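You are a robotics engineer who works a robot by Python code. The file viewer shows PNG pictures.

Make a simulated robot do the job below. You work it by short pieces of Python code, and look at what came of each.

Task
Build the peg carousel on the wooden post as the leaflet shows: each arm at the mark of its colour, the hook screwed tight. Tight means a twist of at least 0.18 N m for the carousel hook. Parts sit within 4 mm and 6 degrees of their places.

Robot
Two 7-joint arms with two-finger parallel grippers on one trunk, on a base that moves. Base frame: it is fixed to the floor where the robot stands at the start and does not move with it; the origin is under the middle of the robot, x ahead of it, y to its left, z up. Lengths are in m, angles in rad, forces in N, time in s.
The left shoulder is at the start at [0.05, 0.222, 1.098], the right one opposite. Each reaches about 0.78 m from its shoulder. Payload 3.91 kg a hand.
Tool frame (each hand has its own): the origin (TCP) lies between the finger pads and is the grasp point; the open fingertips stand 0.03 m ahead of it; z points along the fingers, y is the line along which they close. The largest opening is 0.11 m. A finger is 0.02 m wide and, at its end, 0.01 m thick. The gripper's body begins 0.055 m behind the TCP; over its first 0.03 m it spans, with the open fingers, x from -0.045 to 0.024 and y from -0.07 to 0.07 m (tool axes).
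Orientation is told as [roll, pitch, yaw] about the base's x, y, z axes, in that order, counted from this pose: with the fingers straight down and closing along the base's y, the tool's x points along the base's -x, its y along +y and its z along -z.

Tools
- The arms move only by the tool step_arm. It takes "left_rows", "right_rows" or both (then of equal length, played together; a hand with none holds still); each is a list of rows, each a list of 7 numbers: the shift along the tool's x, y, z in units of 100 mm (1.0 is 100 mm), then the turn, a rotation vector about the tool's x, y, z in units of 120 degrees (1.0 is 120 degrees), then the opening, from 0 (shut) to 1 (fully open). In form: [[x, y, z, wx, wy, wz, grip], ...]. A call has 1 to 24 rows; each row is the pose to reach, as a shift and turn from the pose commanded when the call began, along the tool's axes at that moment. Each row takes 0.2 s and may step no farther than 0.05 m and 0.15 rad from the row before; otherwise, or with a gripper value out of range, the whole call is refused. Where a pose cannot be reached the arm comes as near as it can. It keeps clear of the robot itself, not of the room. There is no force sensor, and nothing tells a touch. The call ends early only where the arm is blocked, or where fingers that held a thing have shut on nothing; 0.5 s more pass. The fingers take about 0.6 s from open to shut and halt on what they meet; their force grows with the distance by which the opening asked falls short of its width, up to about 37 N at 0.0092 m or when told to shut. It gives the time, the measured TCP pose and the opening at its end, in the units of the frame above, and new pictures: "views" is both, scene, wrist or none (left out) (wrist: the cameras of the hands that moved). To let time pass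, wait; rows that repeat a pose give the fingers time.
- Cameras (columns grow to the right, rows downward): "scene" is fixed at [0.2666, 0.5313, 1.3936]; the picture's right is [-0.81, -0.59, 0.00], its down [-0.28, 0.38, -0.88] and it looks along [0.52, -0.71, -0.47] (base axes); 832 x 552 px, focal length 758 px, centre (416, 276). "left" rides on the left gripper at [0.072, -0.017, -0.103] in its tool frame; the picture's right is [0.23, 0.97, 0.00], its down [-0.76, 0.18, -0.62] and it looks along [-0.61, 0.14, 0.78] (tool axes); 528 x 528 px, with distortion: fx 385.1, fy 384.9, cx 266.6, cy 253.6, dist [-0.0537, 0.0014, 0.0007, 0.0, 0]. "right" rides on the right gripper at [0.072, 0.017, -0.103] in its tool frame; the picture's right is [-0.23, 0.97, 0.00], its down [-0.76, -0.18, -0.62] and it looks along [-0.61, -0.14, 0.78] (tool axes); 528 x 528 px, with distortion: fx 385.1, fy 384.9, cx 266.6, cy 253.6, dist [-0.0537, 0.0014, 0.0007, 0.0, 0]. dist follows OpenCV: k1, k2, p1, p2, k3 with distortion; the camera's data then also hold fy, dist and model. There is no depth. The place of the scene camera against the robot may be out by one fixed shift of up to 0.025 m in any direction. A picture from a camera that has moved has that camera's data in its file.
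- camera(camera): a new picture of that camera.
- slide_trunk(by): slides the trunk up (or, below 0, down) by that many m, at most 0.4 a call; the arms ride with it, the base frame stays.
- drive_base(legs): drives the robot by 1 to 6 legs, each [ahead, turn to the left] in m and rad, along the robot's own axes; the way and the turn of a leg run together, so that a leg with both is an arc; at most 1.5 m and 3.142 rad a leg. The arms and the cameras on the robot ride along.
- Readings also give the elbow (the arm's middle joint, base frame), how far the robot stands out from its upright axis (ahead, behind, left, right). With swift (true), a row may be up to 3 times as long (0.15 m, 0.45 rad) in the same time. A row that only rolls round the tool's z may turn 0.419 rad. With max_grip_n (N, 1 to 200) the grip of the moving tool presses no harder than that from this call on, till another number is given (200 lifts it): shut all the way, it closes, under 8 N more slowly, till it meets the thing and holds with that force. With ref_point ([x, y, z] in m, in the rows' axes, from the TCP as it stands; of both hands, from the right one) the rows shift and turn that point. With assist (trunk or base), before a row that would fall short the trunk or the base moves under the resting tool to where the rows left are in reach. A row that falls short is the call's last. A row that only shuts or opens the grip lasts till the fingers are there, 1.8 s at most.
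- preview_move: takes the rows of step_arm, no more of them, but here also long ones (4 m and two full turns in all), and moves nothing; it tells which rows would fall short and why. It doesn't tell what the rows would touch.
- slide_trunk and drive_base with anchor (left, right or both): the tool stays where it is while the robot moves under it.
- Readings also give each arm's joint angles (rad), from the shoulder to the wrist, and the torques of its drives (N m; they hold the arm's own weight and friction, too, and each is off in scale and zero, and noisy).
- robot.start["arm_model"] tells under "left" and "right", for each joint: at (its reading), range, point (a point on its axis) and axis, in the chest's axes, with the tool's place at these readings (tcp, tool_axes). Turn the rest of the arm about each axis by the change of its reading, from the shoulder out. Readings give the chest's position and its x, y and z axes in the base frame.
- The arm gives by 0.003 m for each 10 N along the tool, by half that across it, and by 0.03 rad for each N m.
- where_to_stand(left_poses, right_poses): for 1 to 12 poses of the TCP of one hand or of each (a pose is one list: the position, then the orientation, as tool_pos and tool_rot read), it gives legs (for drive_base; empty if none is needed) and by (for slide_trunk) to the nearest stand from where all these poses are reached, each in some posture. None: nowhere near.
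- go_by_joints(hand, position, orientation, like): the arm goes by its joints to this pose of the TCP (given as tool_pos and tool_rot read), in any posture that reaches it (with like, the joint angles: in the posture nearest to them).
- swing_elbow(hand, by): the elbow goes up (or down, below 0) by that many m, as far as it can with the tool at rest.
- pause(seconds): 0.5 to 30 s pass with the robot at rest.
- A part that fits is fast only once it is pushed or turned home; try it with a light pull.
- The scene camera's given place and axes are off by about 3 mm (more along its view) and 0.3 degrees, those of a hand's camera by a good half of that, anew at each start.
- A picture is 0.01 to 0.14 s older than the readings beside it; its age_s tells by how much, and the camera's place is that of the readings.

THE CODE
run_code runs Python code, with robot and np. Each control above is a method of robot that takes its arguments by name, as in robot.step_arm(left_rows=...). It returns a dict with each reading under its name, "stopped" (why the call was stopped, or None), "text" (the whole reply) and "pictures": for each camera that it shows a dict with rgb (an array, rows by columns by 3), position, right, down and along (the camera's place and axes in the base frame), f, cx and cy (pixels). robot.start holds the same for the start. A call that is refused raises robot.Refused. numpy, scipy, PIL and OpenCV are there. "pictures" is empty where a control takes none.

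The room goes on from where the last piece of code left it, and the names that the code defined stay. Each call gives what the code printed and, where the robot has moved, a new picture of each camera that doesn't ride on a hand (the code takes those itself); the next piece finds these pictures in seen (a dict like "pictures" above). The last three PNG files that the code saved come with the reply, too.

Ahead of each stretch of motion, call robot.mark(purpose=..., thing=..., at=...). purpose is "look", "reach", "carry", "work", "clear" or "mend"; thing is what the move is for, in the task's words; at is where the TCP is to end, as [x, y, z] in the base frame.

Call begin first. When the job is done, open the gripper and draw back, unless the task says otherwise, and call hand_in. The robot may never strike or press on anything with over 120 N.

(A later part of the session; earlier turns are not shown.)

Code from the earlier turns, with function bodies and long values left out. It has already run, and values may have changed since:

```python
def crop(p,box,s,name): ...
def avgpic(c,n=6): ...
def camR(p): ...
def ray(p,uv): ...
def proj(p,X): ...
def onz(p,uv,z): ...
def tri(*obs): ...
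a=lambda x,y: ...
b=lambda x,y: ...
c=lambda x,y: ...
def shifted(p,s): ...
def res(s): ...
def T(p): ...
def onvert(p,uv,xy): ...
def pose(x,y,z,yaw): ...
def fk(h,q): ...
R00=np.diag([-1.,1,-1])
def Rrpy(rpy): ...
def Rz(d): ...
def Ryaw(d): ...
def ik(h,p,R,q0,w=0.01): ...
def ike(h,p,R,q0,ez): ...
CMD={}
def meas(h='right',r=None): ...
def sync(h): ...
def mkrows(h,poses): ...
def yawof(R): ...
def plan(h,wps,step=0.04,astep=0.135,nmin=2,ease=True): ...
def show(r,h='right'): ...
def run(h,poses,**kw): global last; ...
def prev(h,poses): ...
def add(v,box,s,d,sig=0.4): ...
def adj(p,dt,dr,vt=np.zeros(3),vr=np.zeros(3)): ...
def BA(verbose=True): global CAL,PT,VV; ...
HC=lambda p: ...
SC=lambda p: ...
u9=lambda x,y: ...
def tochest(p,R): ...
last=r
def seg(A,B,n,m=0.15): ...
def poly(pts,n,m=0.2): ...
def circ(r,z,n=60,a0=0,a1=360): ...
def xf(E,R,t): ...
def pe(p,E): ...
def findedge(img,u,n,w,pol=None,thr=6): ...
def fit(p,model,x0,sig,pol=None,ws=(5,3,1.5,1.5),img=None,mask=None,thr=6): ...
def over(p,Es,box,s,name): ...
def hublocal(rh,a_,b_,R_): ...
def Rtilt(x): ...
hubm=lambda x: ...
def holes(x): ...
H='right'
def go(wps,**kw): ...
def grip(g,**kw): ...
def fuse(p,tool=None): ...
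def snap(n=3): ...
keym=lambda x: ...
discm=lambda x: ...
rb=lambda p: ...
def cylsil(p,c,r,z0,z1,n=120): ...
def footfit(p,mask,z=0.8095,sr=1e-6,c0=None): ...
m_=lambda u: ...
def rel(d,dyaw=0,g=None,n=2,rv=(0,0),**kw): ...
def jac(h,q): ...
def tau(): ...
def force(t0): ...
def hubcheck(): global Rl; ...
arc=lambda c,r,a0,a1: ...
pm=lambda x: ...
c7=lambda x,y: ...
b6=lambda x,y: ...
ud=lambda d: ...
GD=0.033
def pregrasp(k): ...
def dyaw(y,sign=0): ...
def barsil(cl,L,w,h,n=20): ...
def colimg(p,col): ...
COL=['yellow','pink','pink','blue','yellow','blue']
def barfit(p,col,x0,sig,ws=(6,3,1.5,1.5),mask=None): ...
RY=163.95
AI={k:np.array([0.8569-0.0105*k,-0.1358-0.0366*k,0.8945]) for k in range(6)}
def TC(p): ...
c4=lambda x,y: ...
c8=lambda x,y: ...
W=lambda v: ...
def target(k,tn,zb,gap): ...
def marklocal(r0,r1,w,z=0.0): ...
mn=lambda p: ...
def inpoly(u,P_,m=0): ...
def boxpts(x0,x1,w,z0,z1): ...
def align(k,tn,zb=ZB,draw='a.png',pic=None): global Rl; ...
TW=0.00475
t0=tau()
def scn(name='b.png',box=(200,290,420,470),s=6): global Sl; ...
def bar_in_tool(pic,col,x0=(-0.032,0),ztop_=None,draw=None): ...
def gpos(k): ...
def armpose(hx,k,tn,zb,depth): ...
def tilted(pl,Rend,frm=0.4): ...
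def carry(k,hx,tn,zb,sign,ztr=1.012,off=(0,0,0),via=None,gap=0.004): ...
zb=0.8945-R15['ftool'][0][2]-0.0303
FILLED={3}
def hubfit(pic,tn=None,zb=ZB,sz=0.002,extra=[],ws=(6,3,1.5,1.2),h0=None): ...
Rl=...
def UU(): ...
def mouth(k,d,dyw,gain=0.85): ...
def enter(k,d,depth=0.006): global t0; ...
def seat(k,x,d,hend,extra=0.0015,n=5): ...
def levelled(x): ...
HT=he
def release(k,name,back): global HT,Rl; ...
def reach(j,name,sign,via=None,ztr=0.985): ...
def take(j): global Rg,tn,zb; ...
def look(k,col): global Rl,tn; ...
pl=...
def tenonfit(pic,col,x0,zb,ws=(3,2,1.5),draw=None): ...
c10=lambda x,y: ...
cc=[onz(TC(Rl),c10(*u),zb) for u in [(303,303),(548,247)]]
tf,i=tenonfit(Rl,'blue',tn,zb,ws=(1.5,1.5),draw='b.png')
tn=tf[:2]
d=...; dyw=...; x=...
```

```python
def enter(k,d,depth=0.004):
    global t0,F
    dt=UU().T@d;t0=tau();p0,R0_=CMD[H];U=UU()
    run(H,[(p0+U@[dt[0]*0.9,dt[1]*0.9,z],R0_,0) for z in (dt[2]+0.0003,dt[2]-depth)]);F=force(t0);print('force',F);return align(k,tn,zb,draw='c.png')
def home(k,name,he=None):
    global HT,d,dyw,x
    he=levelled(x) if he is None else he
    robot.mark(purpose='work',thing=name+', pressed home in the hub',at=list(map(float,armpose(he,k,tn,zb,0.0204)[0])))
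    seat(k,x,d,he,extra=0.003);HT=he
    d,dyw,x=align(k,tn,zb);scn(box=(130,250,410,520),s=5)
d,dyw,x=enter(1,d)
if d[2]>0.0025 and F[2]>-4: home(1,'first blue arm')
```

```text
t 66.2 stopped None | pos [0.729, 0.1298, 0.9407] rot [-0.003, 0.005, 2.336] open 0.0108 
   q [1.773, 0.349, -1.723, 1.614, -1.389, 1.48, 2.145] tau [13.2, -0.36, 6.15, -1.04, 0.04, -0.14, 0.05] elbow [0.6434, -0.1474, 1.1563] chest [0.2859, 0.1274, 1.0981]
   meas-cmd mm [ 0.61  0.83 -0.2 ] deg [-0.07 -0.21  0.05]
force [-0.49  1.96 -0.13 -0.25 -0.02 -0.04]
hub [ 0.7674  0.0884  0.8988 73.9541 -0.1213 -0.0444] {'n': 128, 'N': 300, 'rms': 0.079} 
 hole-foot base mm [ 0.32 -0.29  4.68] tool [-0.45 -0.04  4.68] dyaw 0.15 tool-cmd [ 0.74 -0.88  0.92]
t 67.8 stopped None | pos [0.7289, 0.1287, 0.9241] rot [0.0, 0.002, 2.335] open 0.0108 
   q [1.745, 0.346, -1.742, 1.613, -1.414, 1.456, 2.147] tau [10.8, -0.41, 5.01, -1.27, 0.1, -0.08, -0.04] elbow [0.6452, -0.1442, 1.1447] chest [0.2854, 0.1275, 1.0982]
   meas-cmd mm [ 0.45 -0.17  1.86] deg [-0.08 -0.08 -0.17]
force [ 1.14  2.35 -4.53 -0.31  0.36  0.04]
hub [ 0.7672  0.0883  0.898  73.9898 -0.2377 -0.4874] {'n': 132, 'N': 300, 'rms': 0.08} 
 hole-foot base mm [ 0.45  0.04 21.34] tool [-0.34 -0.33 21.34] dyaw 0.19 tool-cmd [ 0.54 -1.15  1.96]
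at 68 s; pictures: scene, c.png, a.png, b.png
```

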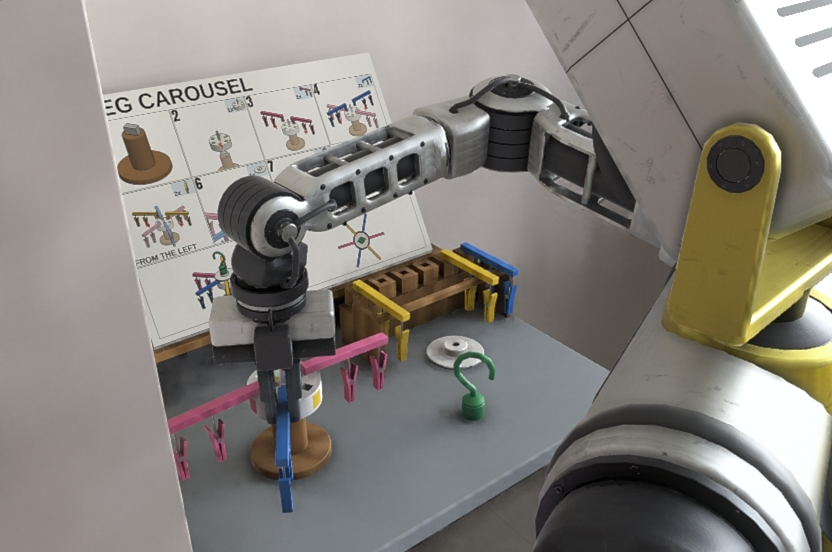

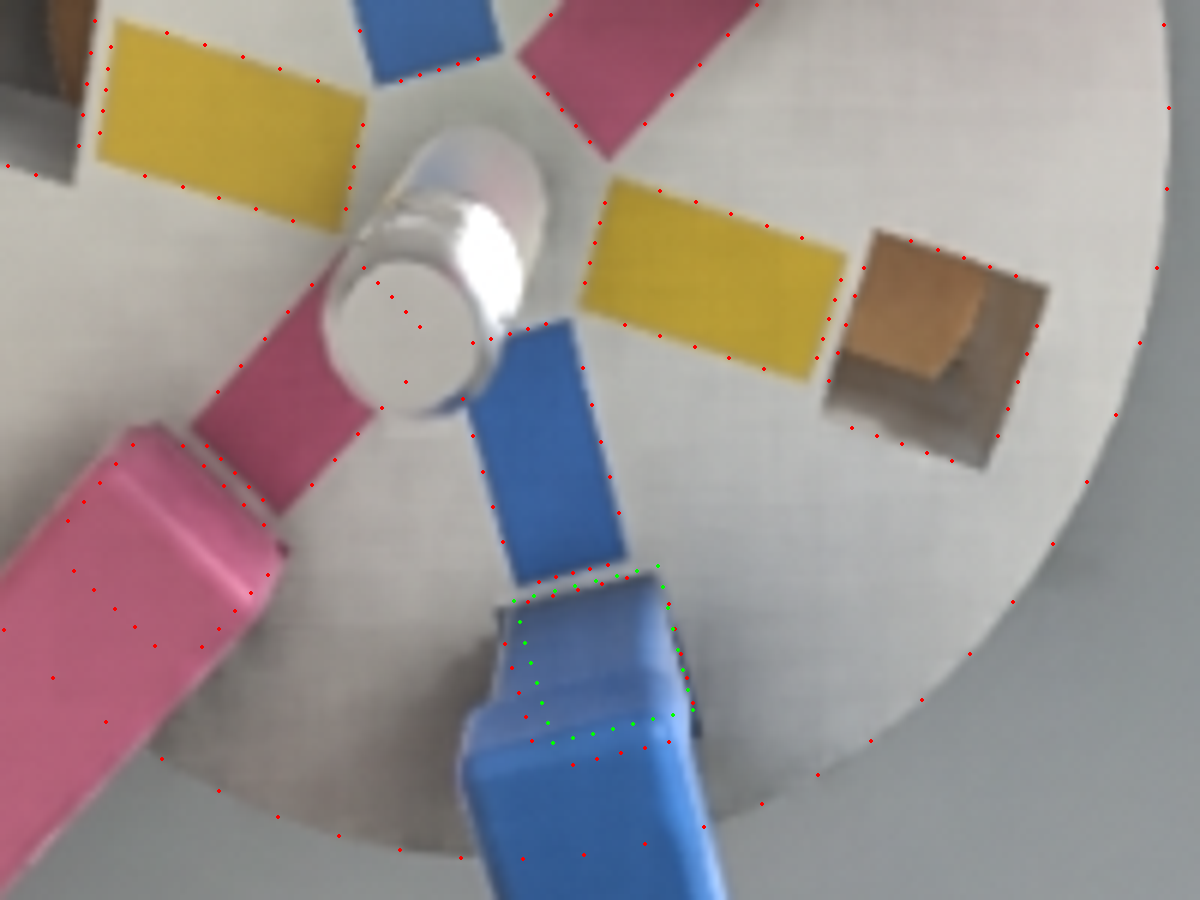

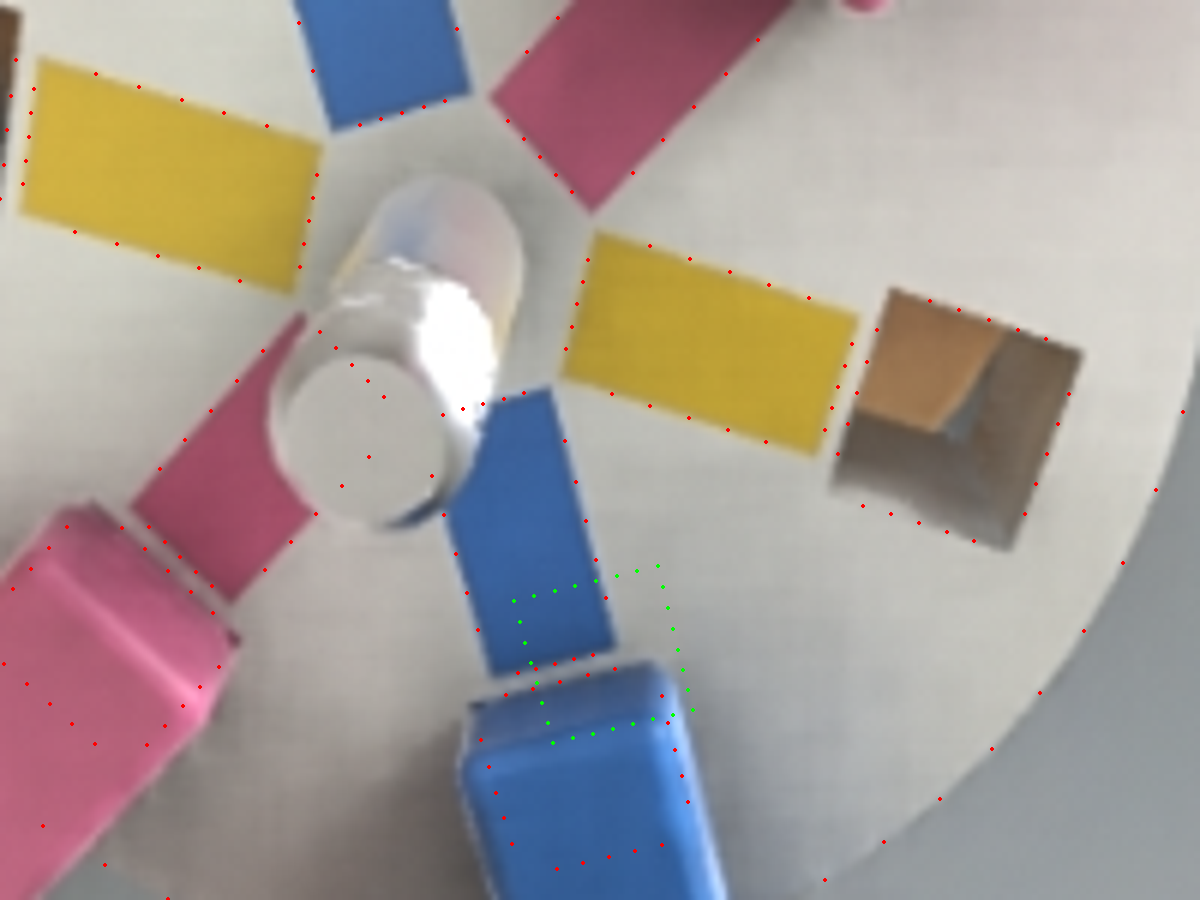

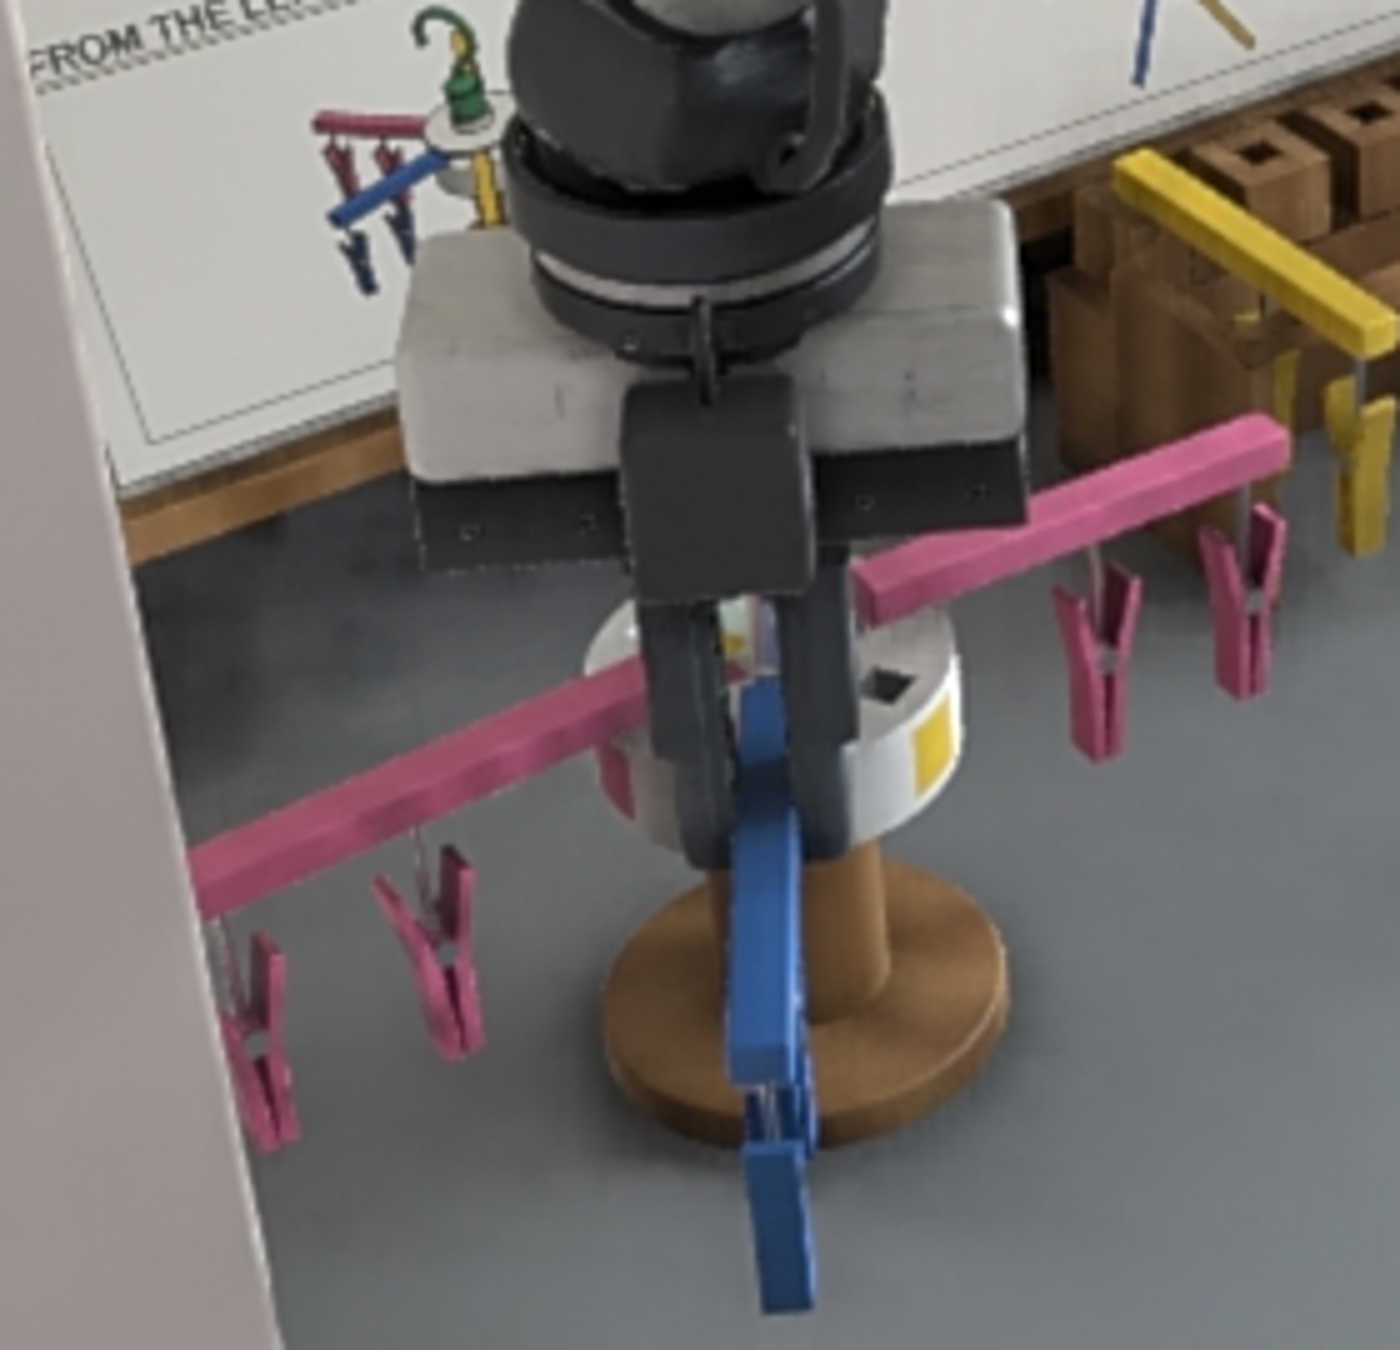

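```python
def gpos(k): 
    g=AI[k]+GD*ud(RY);g[2]=0.9135 if k in (0,5) else 0.913;return g
def take(j):
    global tn,zb,Rg,Ro
    Ro=snap();bt,i=bar_in_tool(Ro,COL[j],draw='c.png');print('bar before grip',bt,i)
    if abs(bt[1])>0.003 or abs(bt[0]+0.032)>0.004: return False
    grip(0);Rg=snap()
    z=(Ro['ftool'][0][2]+Rg['ftool'][0][2]+CMD[H][0][2]+0.0002)/3
    tn=np.array([-0.0316,0.0001]);zb=0.8945-z-0.0303;print('tn',tn,zb)
    return 0.009<last['right_opening']<0.013
release(1,'first blue arm',0.0015)
pl=reach(5,'second blue arm',1,ztr=0.98,via=(0.735,-0.03))
r=prev(H,pl)
if 'every row is in reach' in r:
    run(H,pl);ok=take(5);print(ok)
    pl=carry(4,HT,tn,zb,1,ztr=1.03,off=(-0.0007,0.0009,0))
    r=prev(H,pl);print(np.array([np.r_[p[0],yawof(p[1]),T(p[0]+p[1]@R00@[0.086,0,-0.091])] for p in pl]))
scn(box=(130,250,410,530),s=5)
```

```text
t 68.2 stopped None | pos [0.7277, 0.1295, 0.9218] rot [0.002, 0.004, 2.335] open 0.0268 
   q [1.744, 0.342, -1.744, 1.616, -1.415, 1.456, 2.152] tau [12.83, 0.87, 6.29, -1.53, 0.02, -0.02, -0.03] elbow [0.6443, -0.1459, 1.1429] chest [0.2858, 0.1276, 1.098]
   meas-cmd mm [-0.75  0.63 -1.94] deg [-0.24 -0.08 -0.17]
hub after [ 0.7681  0.0877  0.8977 73.9832  0.0344  0.0232] {'n': 133, 'N': 300, 'rms': 0.075}
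20 every row is in reach
t 72.6 stopped None | pos [0.7723, -0.3102, 0.9133] rot [0.0, -0.004, 2.86] open 0.0268 
   q [1.765, 1.269, -1.806, 1.414, -1.503, 1.532, 0.517] tau [9.0, -1.48, 6.13, -0.73, -0.14, -0.06, 0.05] elbow [0.4881, -0.3567, 1.115] chest [0.2858, 0.1275, 1.0976]
   meas-cmd mm [-0.09 -0.92 -0.2 ] deg [ 0.06  0.22 -0.08]
bar before grip [-0.032  -0.002   0.9112  0.0061] {'n': 24, 'N': 32, 'rms': 0.208}
t 73.1 stopped None | pos [0.772, -0.3086, 0.9136] rot [-0.002, -0.004, 2.862] open 0.0107 
   q [1.765, 1.269, -1.805, 1.415, -1.503, 1.531, 0.515] tau [8.58, -0.41, 5.66, -1.43, -0.42, 0.27, 0.02] elbow [0.486, -0.3581, 1.1159] chest [0.2858, 0.1277, 1.0976]
   meas-cmd mm [-0.39  0.68  0.1 ] deg [0.17 0.19 0.03]
tn [-0.0316  0.0001] -0.049841458603247964
True
24 every row is in reach
[[   0.7724   -0.3093    0.9185  163.95      0.7401   -0.0973    0.8275]
 [   0.7724   -0.3093    0.9287  163.95      0.7401   -0.0973    0.8377]
 [   0.7724   -0.3093    0.9564  163.95      0.7401   -0.0973    0.8654]
 [   0.7724   -0.3093    0.984   163.95      0.7401   -0.0973    0.893 ]
 [   0.7732   -0.3002    1.0062  167.755     0.7387   -0.094     0.9152]
 [   0.7749   -0.2815    1.0134  175.5661    0.7368   -0.0871    0.9224]
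 [   0.7766   -0.2628    1.0179 -176.6224    0.7366   -0.08      0.9269]
 [   0.7783   -0.2441    1.0213 -168.8113    0.7378   -0.0723    0.9303]
 [   0.78     -0.2255    1.0239 -161.0001    0.7405   -0.064     0.9329]
 [   0.7817   -0.2068    1.0259 -153.1888    0.7445   -0.0548    0.9349]
 [   0.7834   -0.1881    1.0276 -145.3776    0.7497   -0.0445    0.9366]
 [   0.7851   -0.1694    1.0288 -137.5664    0.7559   -0.0329    0.9378]
 [   0.7868   -0.1508    1.0296 -129.7551    0.763    -0.0201    0.9386]
 [   0.7885   -0.1321    1.03   -121.9438    0.7707   -0.0058    0.939 ]
 [   0.7902   -0.1134    1.0298 -114.1329    0.7789    0.0101    0.9388]
 [   0.7919   -0.0947    1.0292 -106.3218    0.7874    0.0275    0.9381]
 [   0.7936   -0.076     1.0281  -98.5106    0.7959    0.0465    0.9371]
 [   0.7953   -0.0574    1.0268  -90.6994    0.8042    0.0671    0.9357]
 [   0.797    -0.0387    1.025   -82.8881    0.8122    0.0893    0.9339]
 [   0.7987   -0.02      1.0227  -75.0769    0.8195    0.1129    0.9316]
 [   0.8004   -0.0013    1.0197  -67.2656    0.826     0.1379    0.9287]
 [   0.802     0.0173    1.0157  -59.4546    0.8316    0.1641    0.9247]
 [   0.8037    0.036     1.0096  -51.643     0.836     0.1915    0.9185]
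 [   0.805     0.0495    0.9917  -46.0168    0.8384    0.2119    0.9006]
 [   0.805     0.0495    0.964   -46.0168    0.8384    0.2119    0.8729]
 [   0.805     0.0495    0.9516  -46.0168    0.8384    0.2119    0.8605]]
at 73 s; pictures: scene, c.png, b.png
```

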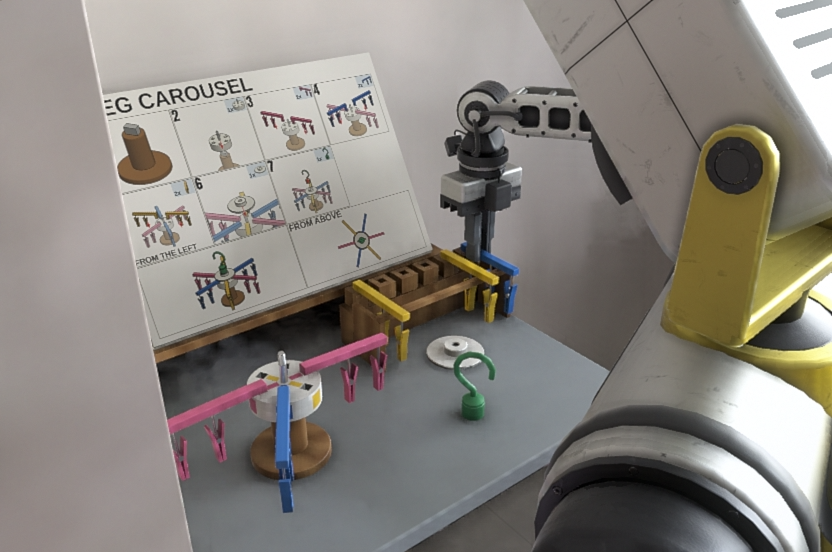

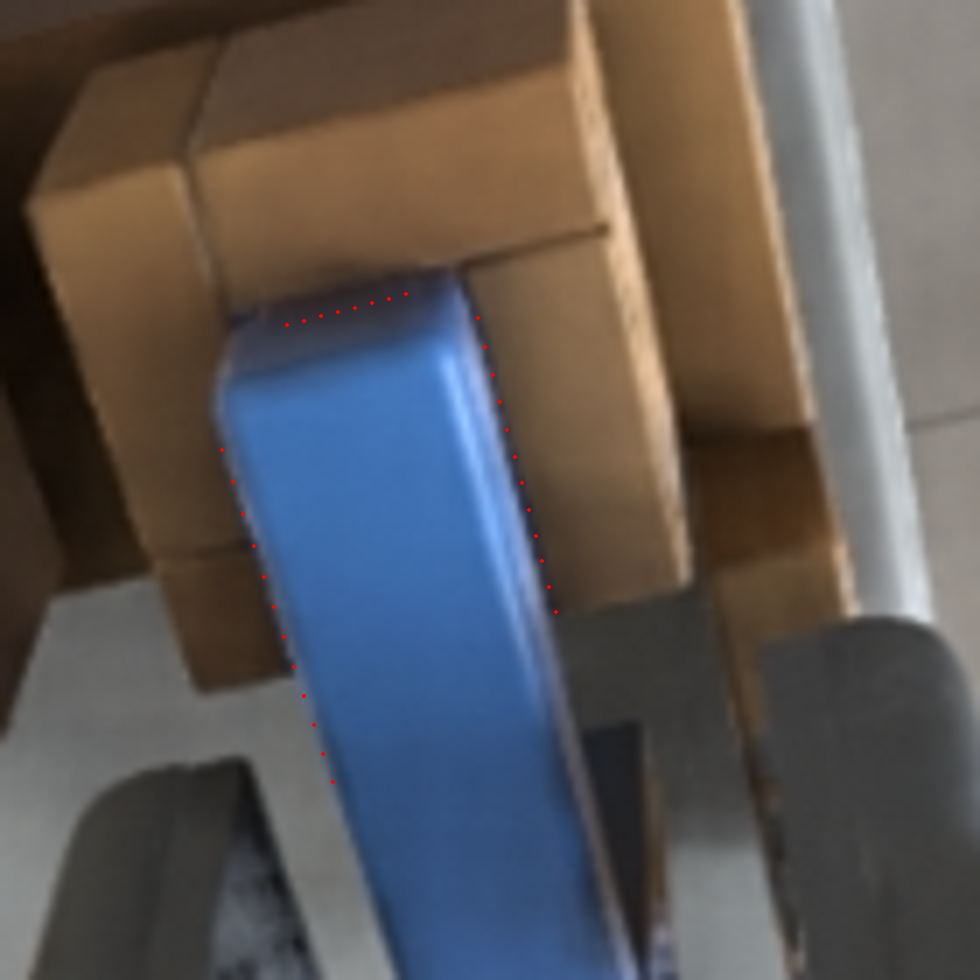

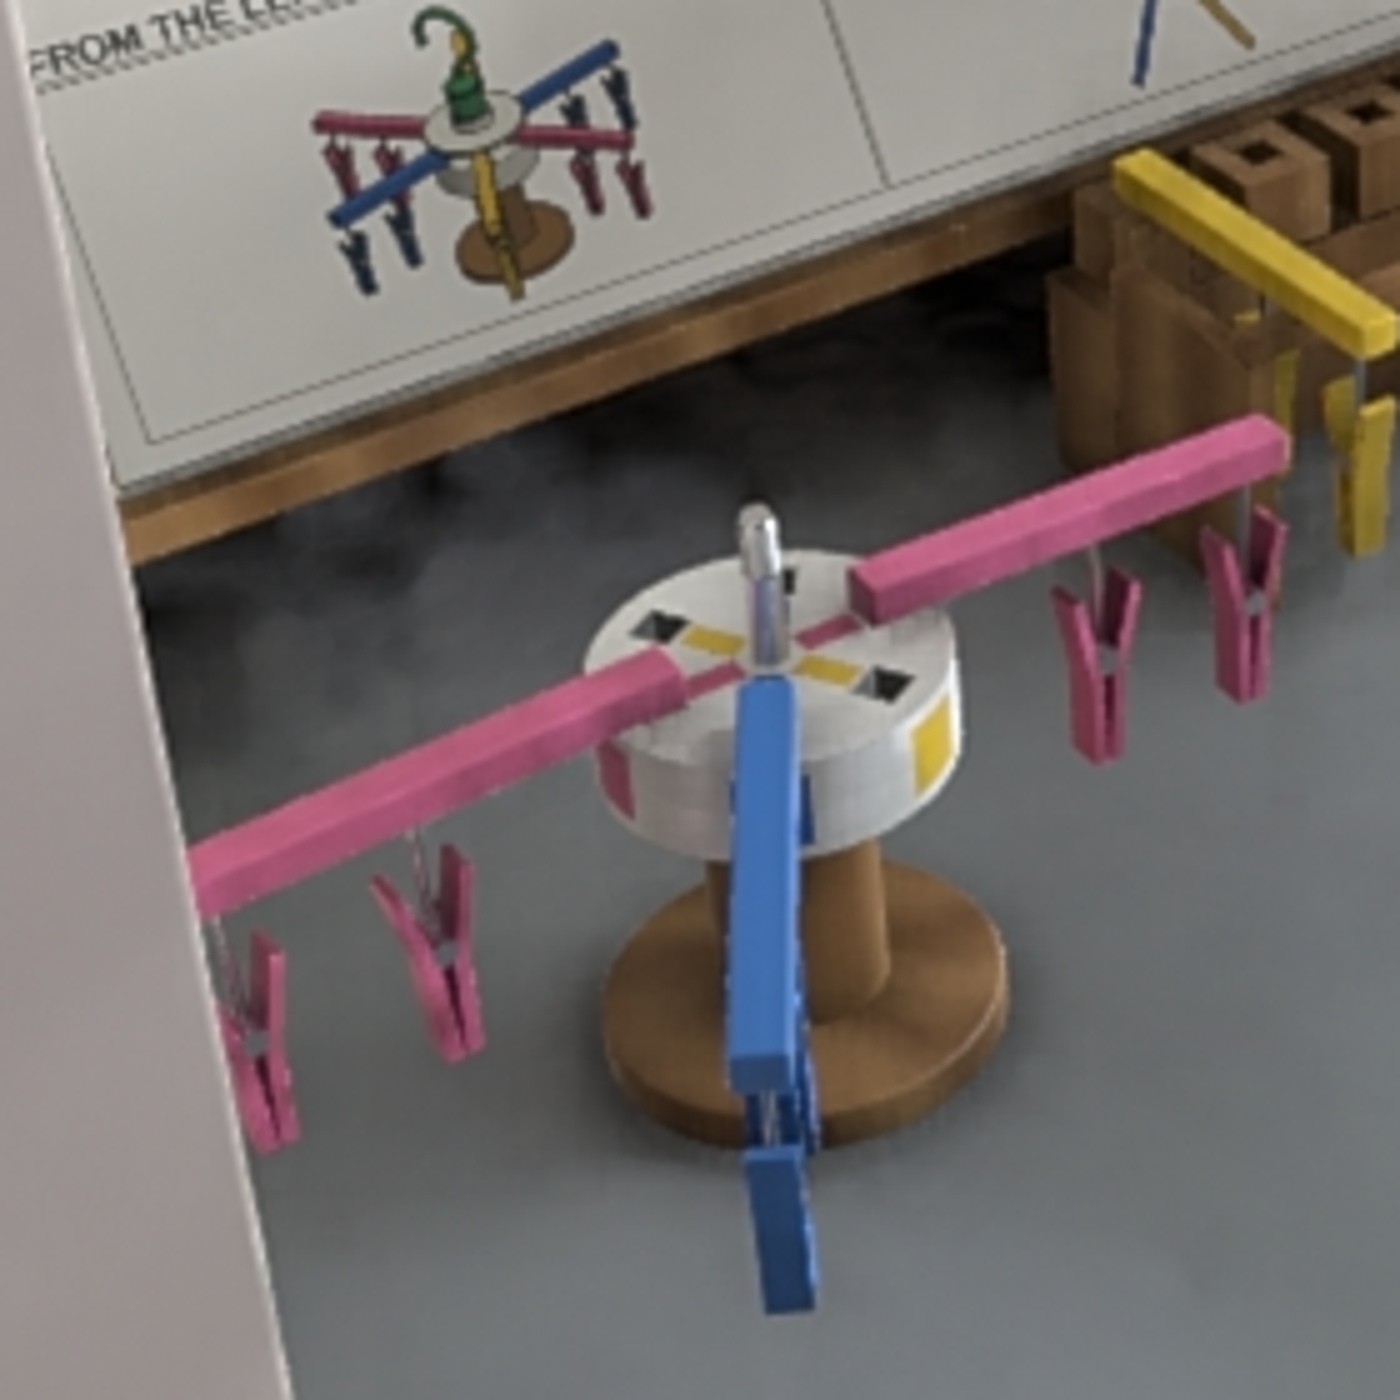

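```python
def carry(k,hx,tn,zb,sign,ztr=1.012,off=(0,0,0),via=None,gap=0.0035,step=0.036,astep=0.144):
    tg,Rt=armpose(hx,k,tn,zb,-gap);tg=tg+off;p0=CMD[H][0];dy=dyaw(yawof(Rt),sign)
    mid=(p0*0.5+tg*0.5)[:2] if via is None else via
    pl=plan(H,[(p0+[0,0,0.085],0,0),(np.r_[mid,ztr],dy*0.5,0),(np.r_[tg[:2],tg[2]+0.045],dy,0),(tg,dy,0)],step=step,astep=astep)
    pl=[(p0+[0,0,0.005],CMD[H][1],0)]+pl
    return tilted(pl,Rt)
pl=carry(4,HT,tn,zb,1,ztr=1.03,off=(-0.0007,0.0009,0.0005));print(len(pl))
r=prev(H,pl)
if 'every row is in reach' in r:
    robot.mark(purpose='carry',thing='second blue arm',at=list(map(float,armpose(HT,4,tn,zb,0.0204)[0])))
    run(H,pl);d,dyw,x=look(4,'blue')
```

```text
24
24 every row is in reach
t 78.3 stopped None | pos [0.8054, 0.0501, 0.9509] rot [0.004, -0.001, -0.806] open 0.0107 
   q [1.686, 0.485, -1.607, 1.41, -1.477, 1.599, -1.314] tau [14.38, 0.45, 6.23, -0.9, 0.08, -0.01, 0.02] elbow [0.6371, -0.187, 1.1289] chest [0.2844, 0.1251, 1.0997]
   meas-cmd mm [ 0.43  0.62 -0.65] deg [ 0.08 -0.23 -0.16]
foot [-32.3137  -0.2864   4.1924] {'n': 14, 'N': 24, 'rms': 0.153}
hub [ 0.769   0.0878  0.8983 74.0038  0.0533  0.0067] {'n': 138, 'N': 300, 'rms': 0.078} 
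 hole-foot base mm [ 1.75 -0.95 -2.98] tool [ 1.89  0.59 -2.98] dyaw 0.18 tool-cmd [ 0.38 -0.29 -0.39]
at 78 s; pictures: scene, c.png, a.png, b.png
```

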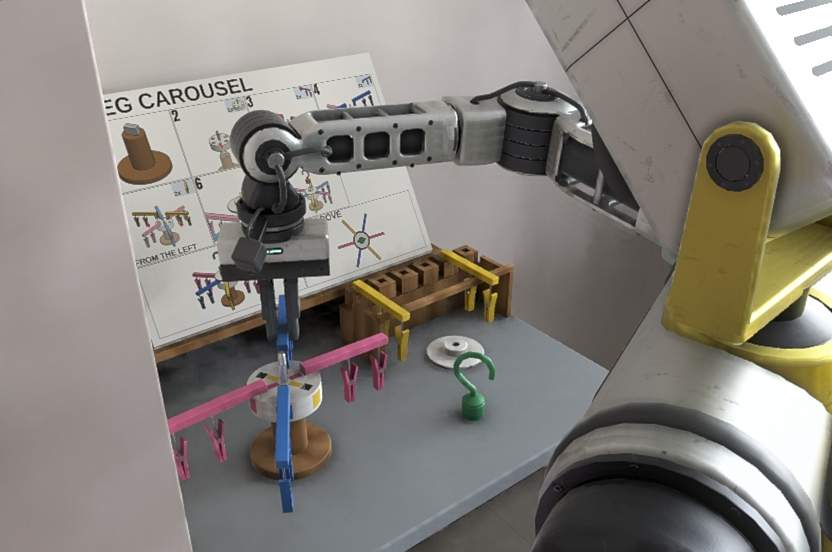

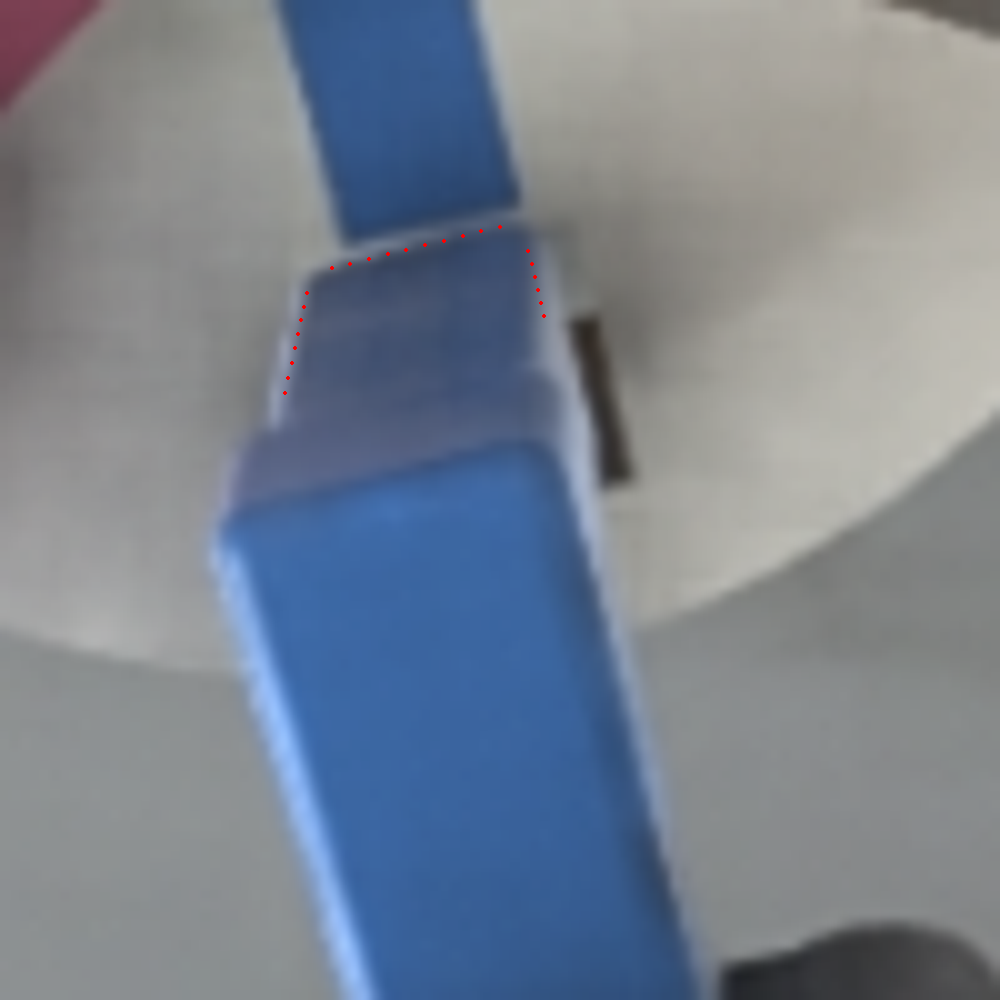

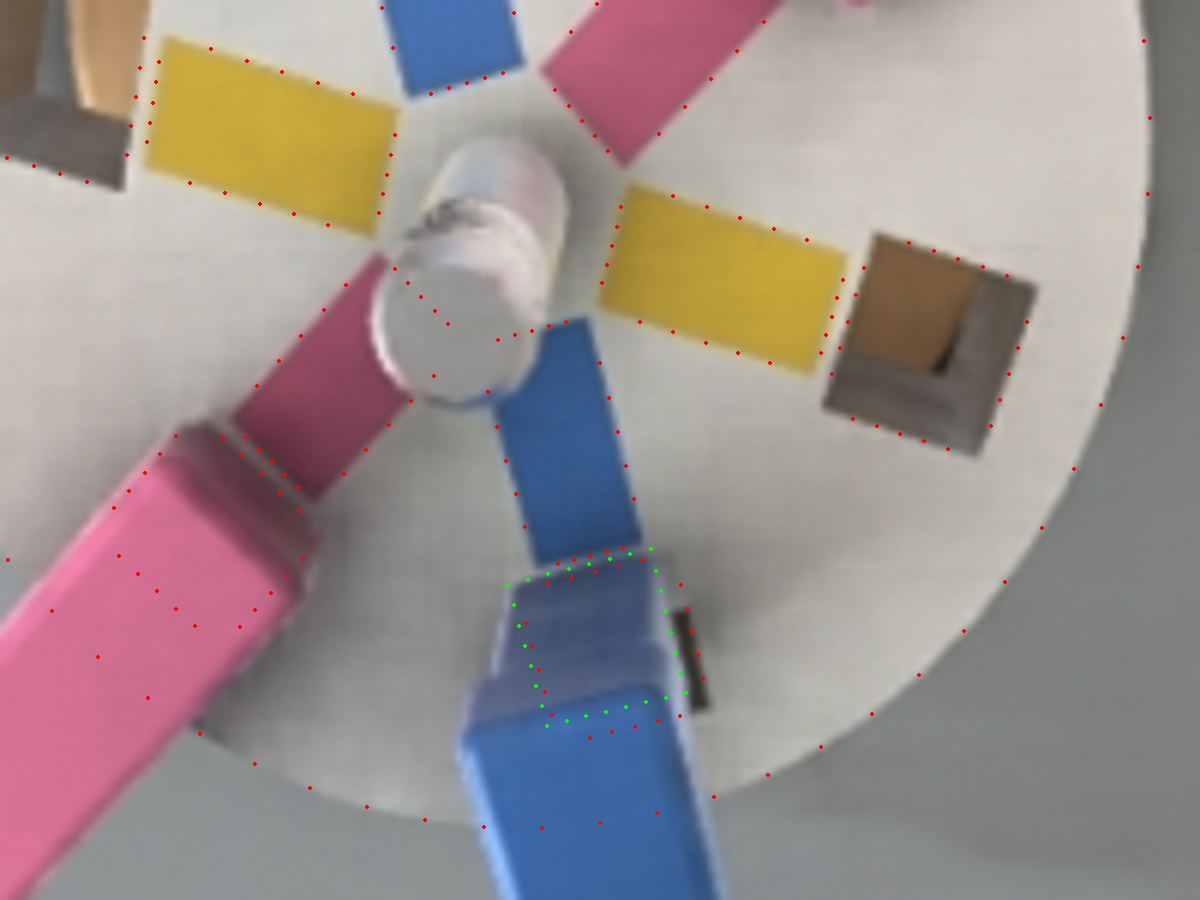

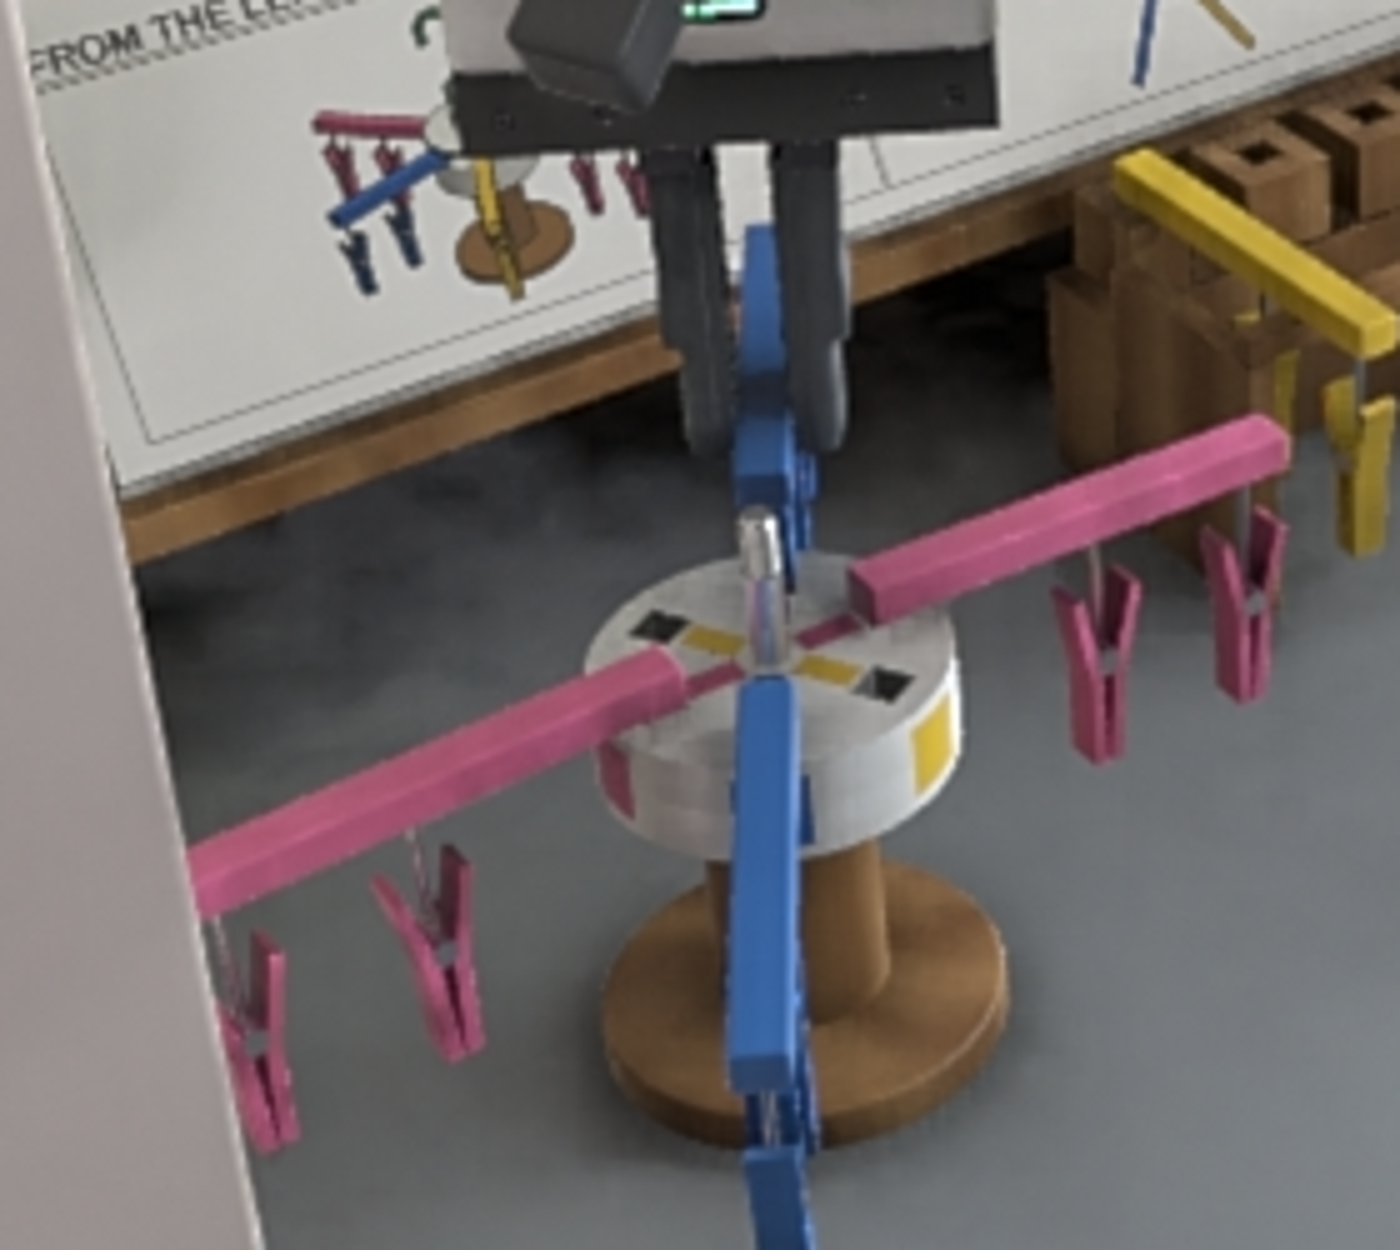

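```python
tn[1]=-0.0002
def insert(k,name):
    global d,dyw,x
    for j in range(3):
        if np.abs(UU().T@d)[:2].max()<0.0009 and (j>0 or d[2]>-0.0045): break
        d,dyw,x=mouth(k,d,dyw,0.95)
    if np.abs(UU().T@d)[:2].max()<0.0009:
        d,dyw,x=enter(k,d)
        if d[2]>0.0025 and F[2]>-4: home(k,name)
insert(4,'second blue arm')
```

```text
t 79.0 stopped None | pos [0.8064, 0.0482, 0.9493] rot [0.004, -0.001, -0.808] open 0.0107 
   q [1.682, 0.485, -1.607, 1.401, -1.478, 1.597, -1.323] tau [14.01, -0.45, 5.94, -1.21, -0.05, -0.03, 0.0] elbow [0.6375, -0.1836, 1.1272] chest [0.2844, 0.1251, 1.0996]
   meas-cmd mm [-0.23 -0.38 -0.47] deg [ 0.08 -0.23 -0.28]
hub [ 0.7682  0.0882  0.8987 73.9274 -0.0816 -0.0166] {'n': 137, 'N': 300, 'rms': 0.069} 
 hole-foot base mm [-0.2   0.19 -1.57] tool [-0.27 -0.02 -1.57] dyaw 0.22 tool-cmd [-0.2  -0.24  0.38]
t 79.8 stopped None | pos [0.8061, 0.0495, 0.9438] rot [0.004, -0.001, -0.808] open 0.0107 
   q [1.674, 0.487, -1.613, 1.407, -1.485, 1.588, -1.319] tau [14.08, -0.34, 5.97, -1.12, -0.07, 0.0, -0.01] elbow [0.6374, -0.1865, 1.1264] chest [0.2844, 0.1252, 1.0996]
   meas-cmd mm [-0.35  0.75 -0.4 ] deg [ 0.08 -0.23 -0.28]
force [-0.43 -0.3   0.16  0.02 -0.08  0.01]
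hub [ 0.7681  0.0881  0.8984 73.4301 -0.0703 -0.0777] {'n': 132, 'N': 300, 'rms': 0.073} 
 hole-foot base mm [-0.02 -0.15  3.89] tool [ 0.09 -0.1   3.89] dyaw -0.25 tool-cmd [-0.49 -0.34  0.18]
t 81.1 stopped None | pos [0.8066, 0.0477, 0.9267] rot [0.001, 0.001, -0.807] open 0.0107 
   q [1.644, 0.487, -1.623, 1.405, -1.503, 1.562, -1.321] tau [11.69, -0.54, 4.69, -0.72, 0.06, 0.09, -0.04] elbow [0.6363, -0.1866, 1.1167] chest [0.284, 0.1251, 1.0998]
   meas-cmd mm [ 0.34 -0.87  2.07] deg [ 0.08 -0.    0.33]
force [-1.52 -0.26 -4.28  0.03 -0.12  0.04]
hub [ 0.7688  0.0875  0.8983 73.3934 -0.0005  0.2149] {'n': 131, 'N': 300, 'rms': 0.076} 
 hole-foot base mm [ 0.2  -0.16 20.54] tool [ 0.22  0.05 20.54] dyaw -0.32 tool-cmd [ 0.41 -0.75  2.86]
at 81 s; pictures: scene, c.png, a.png, b.png
```

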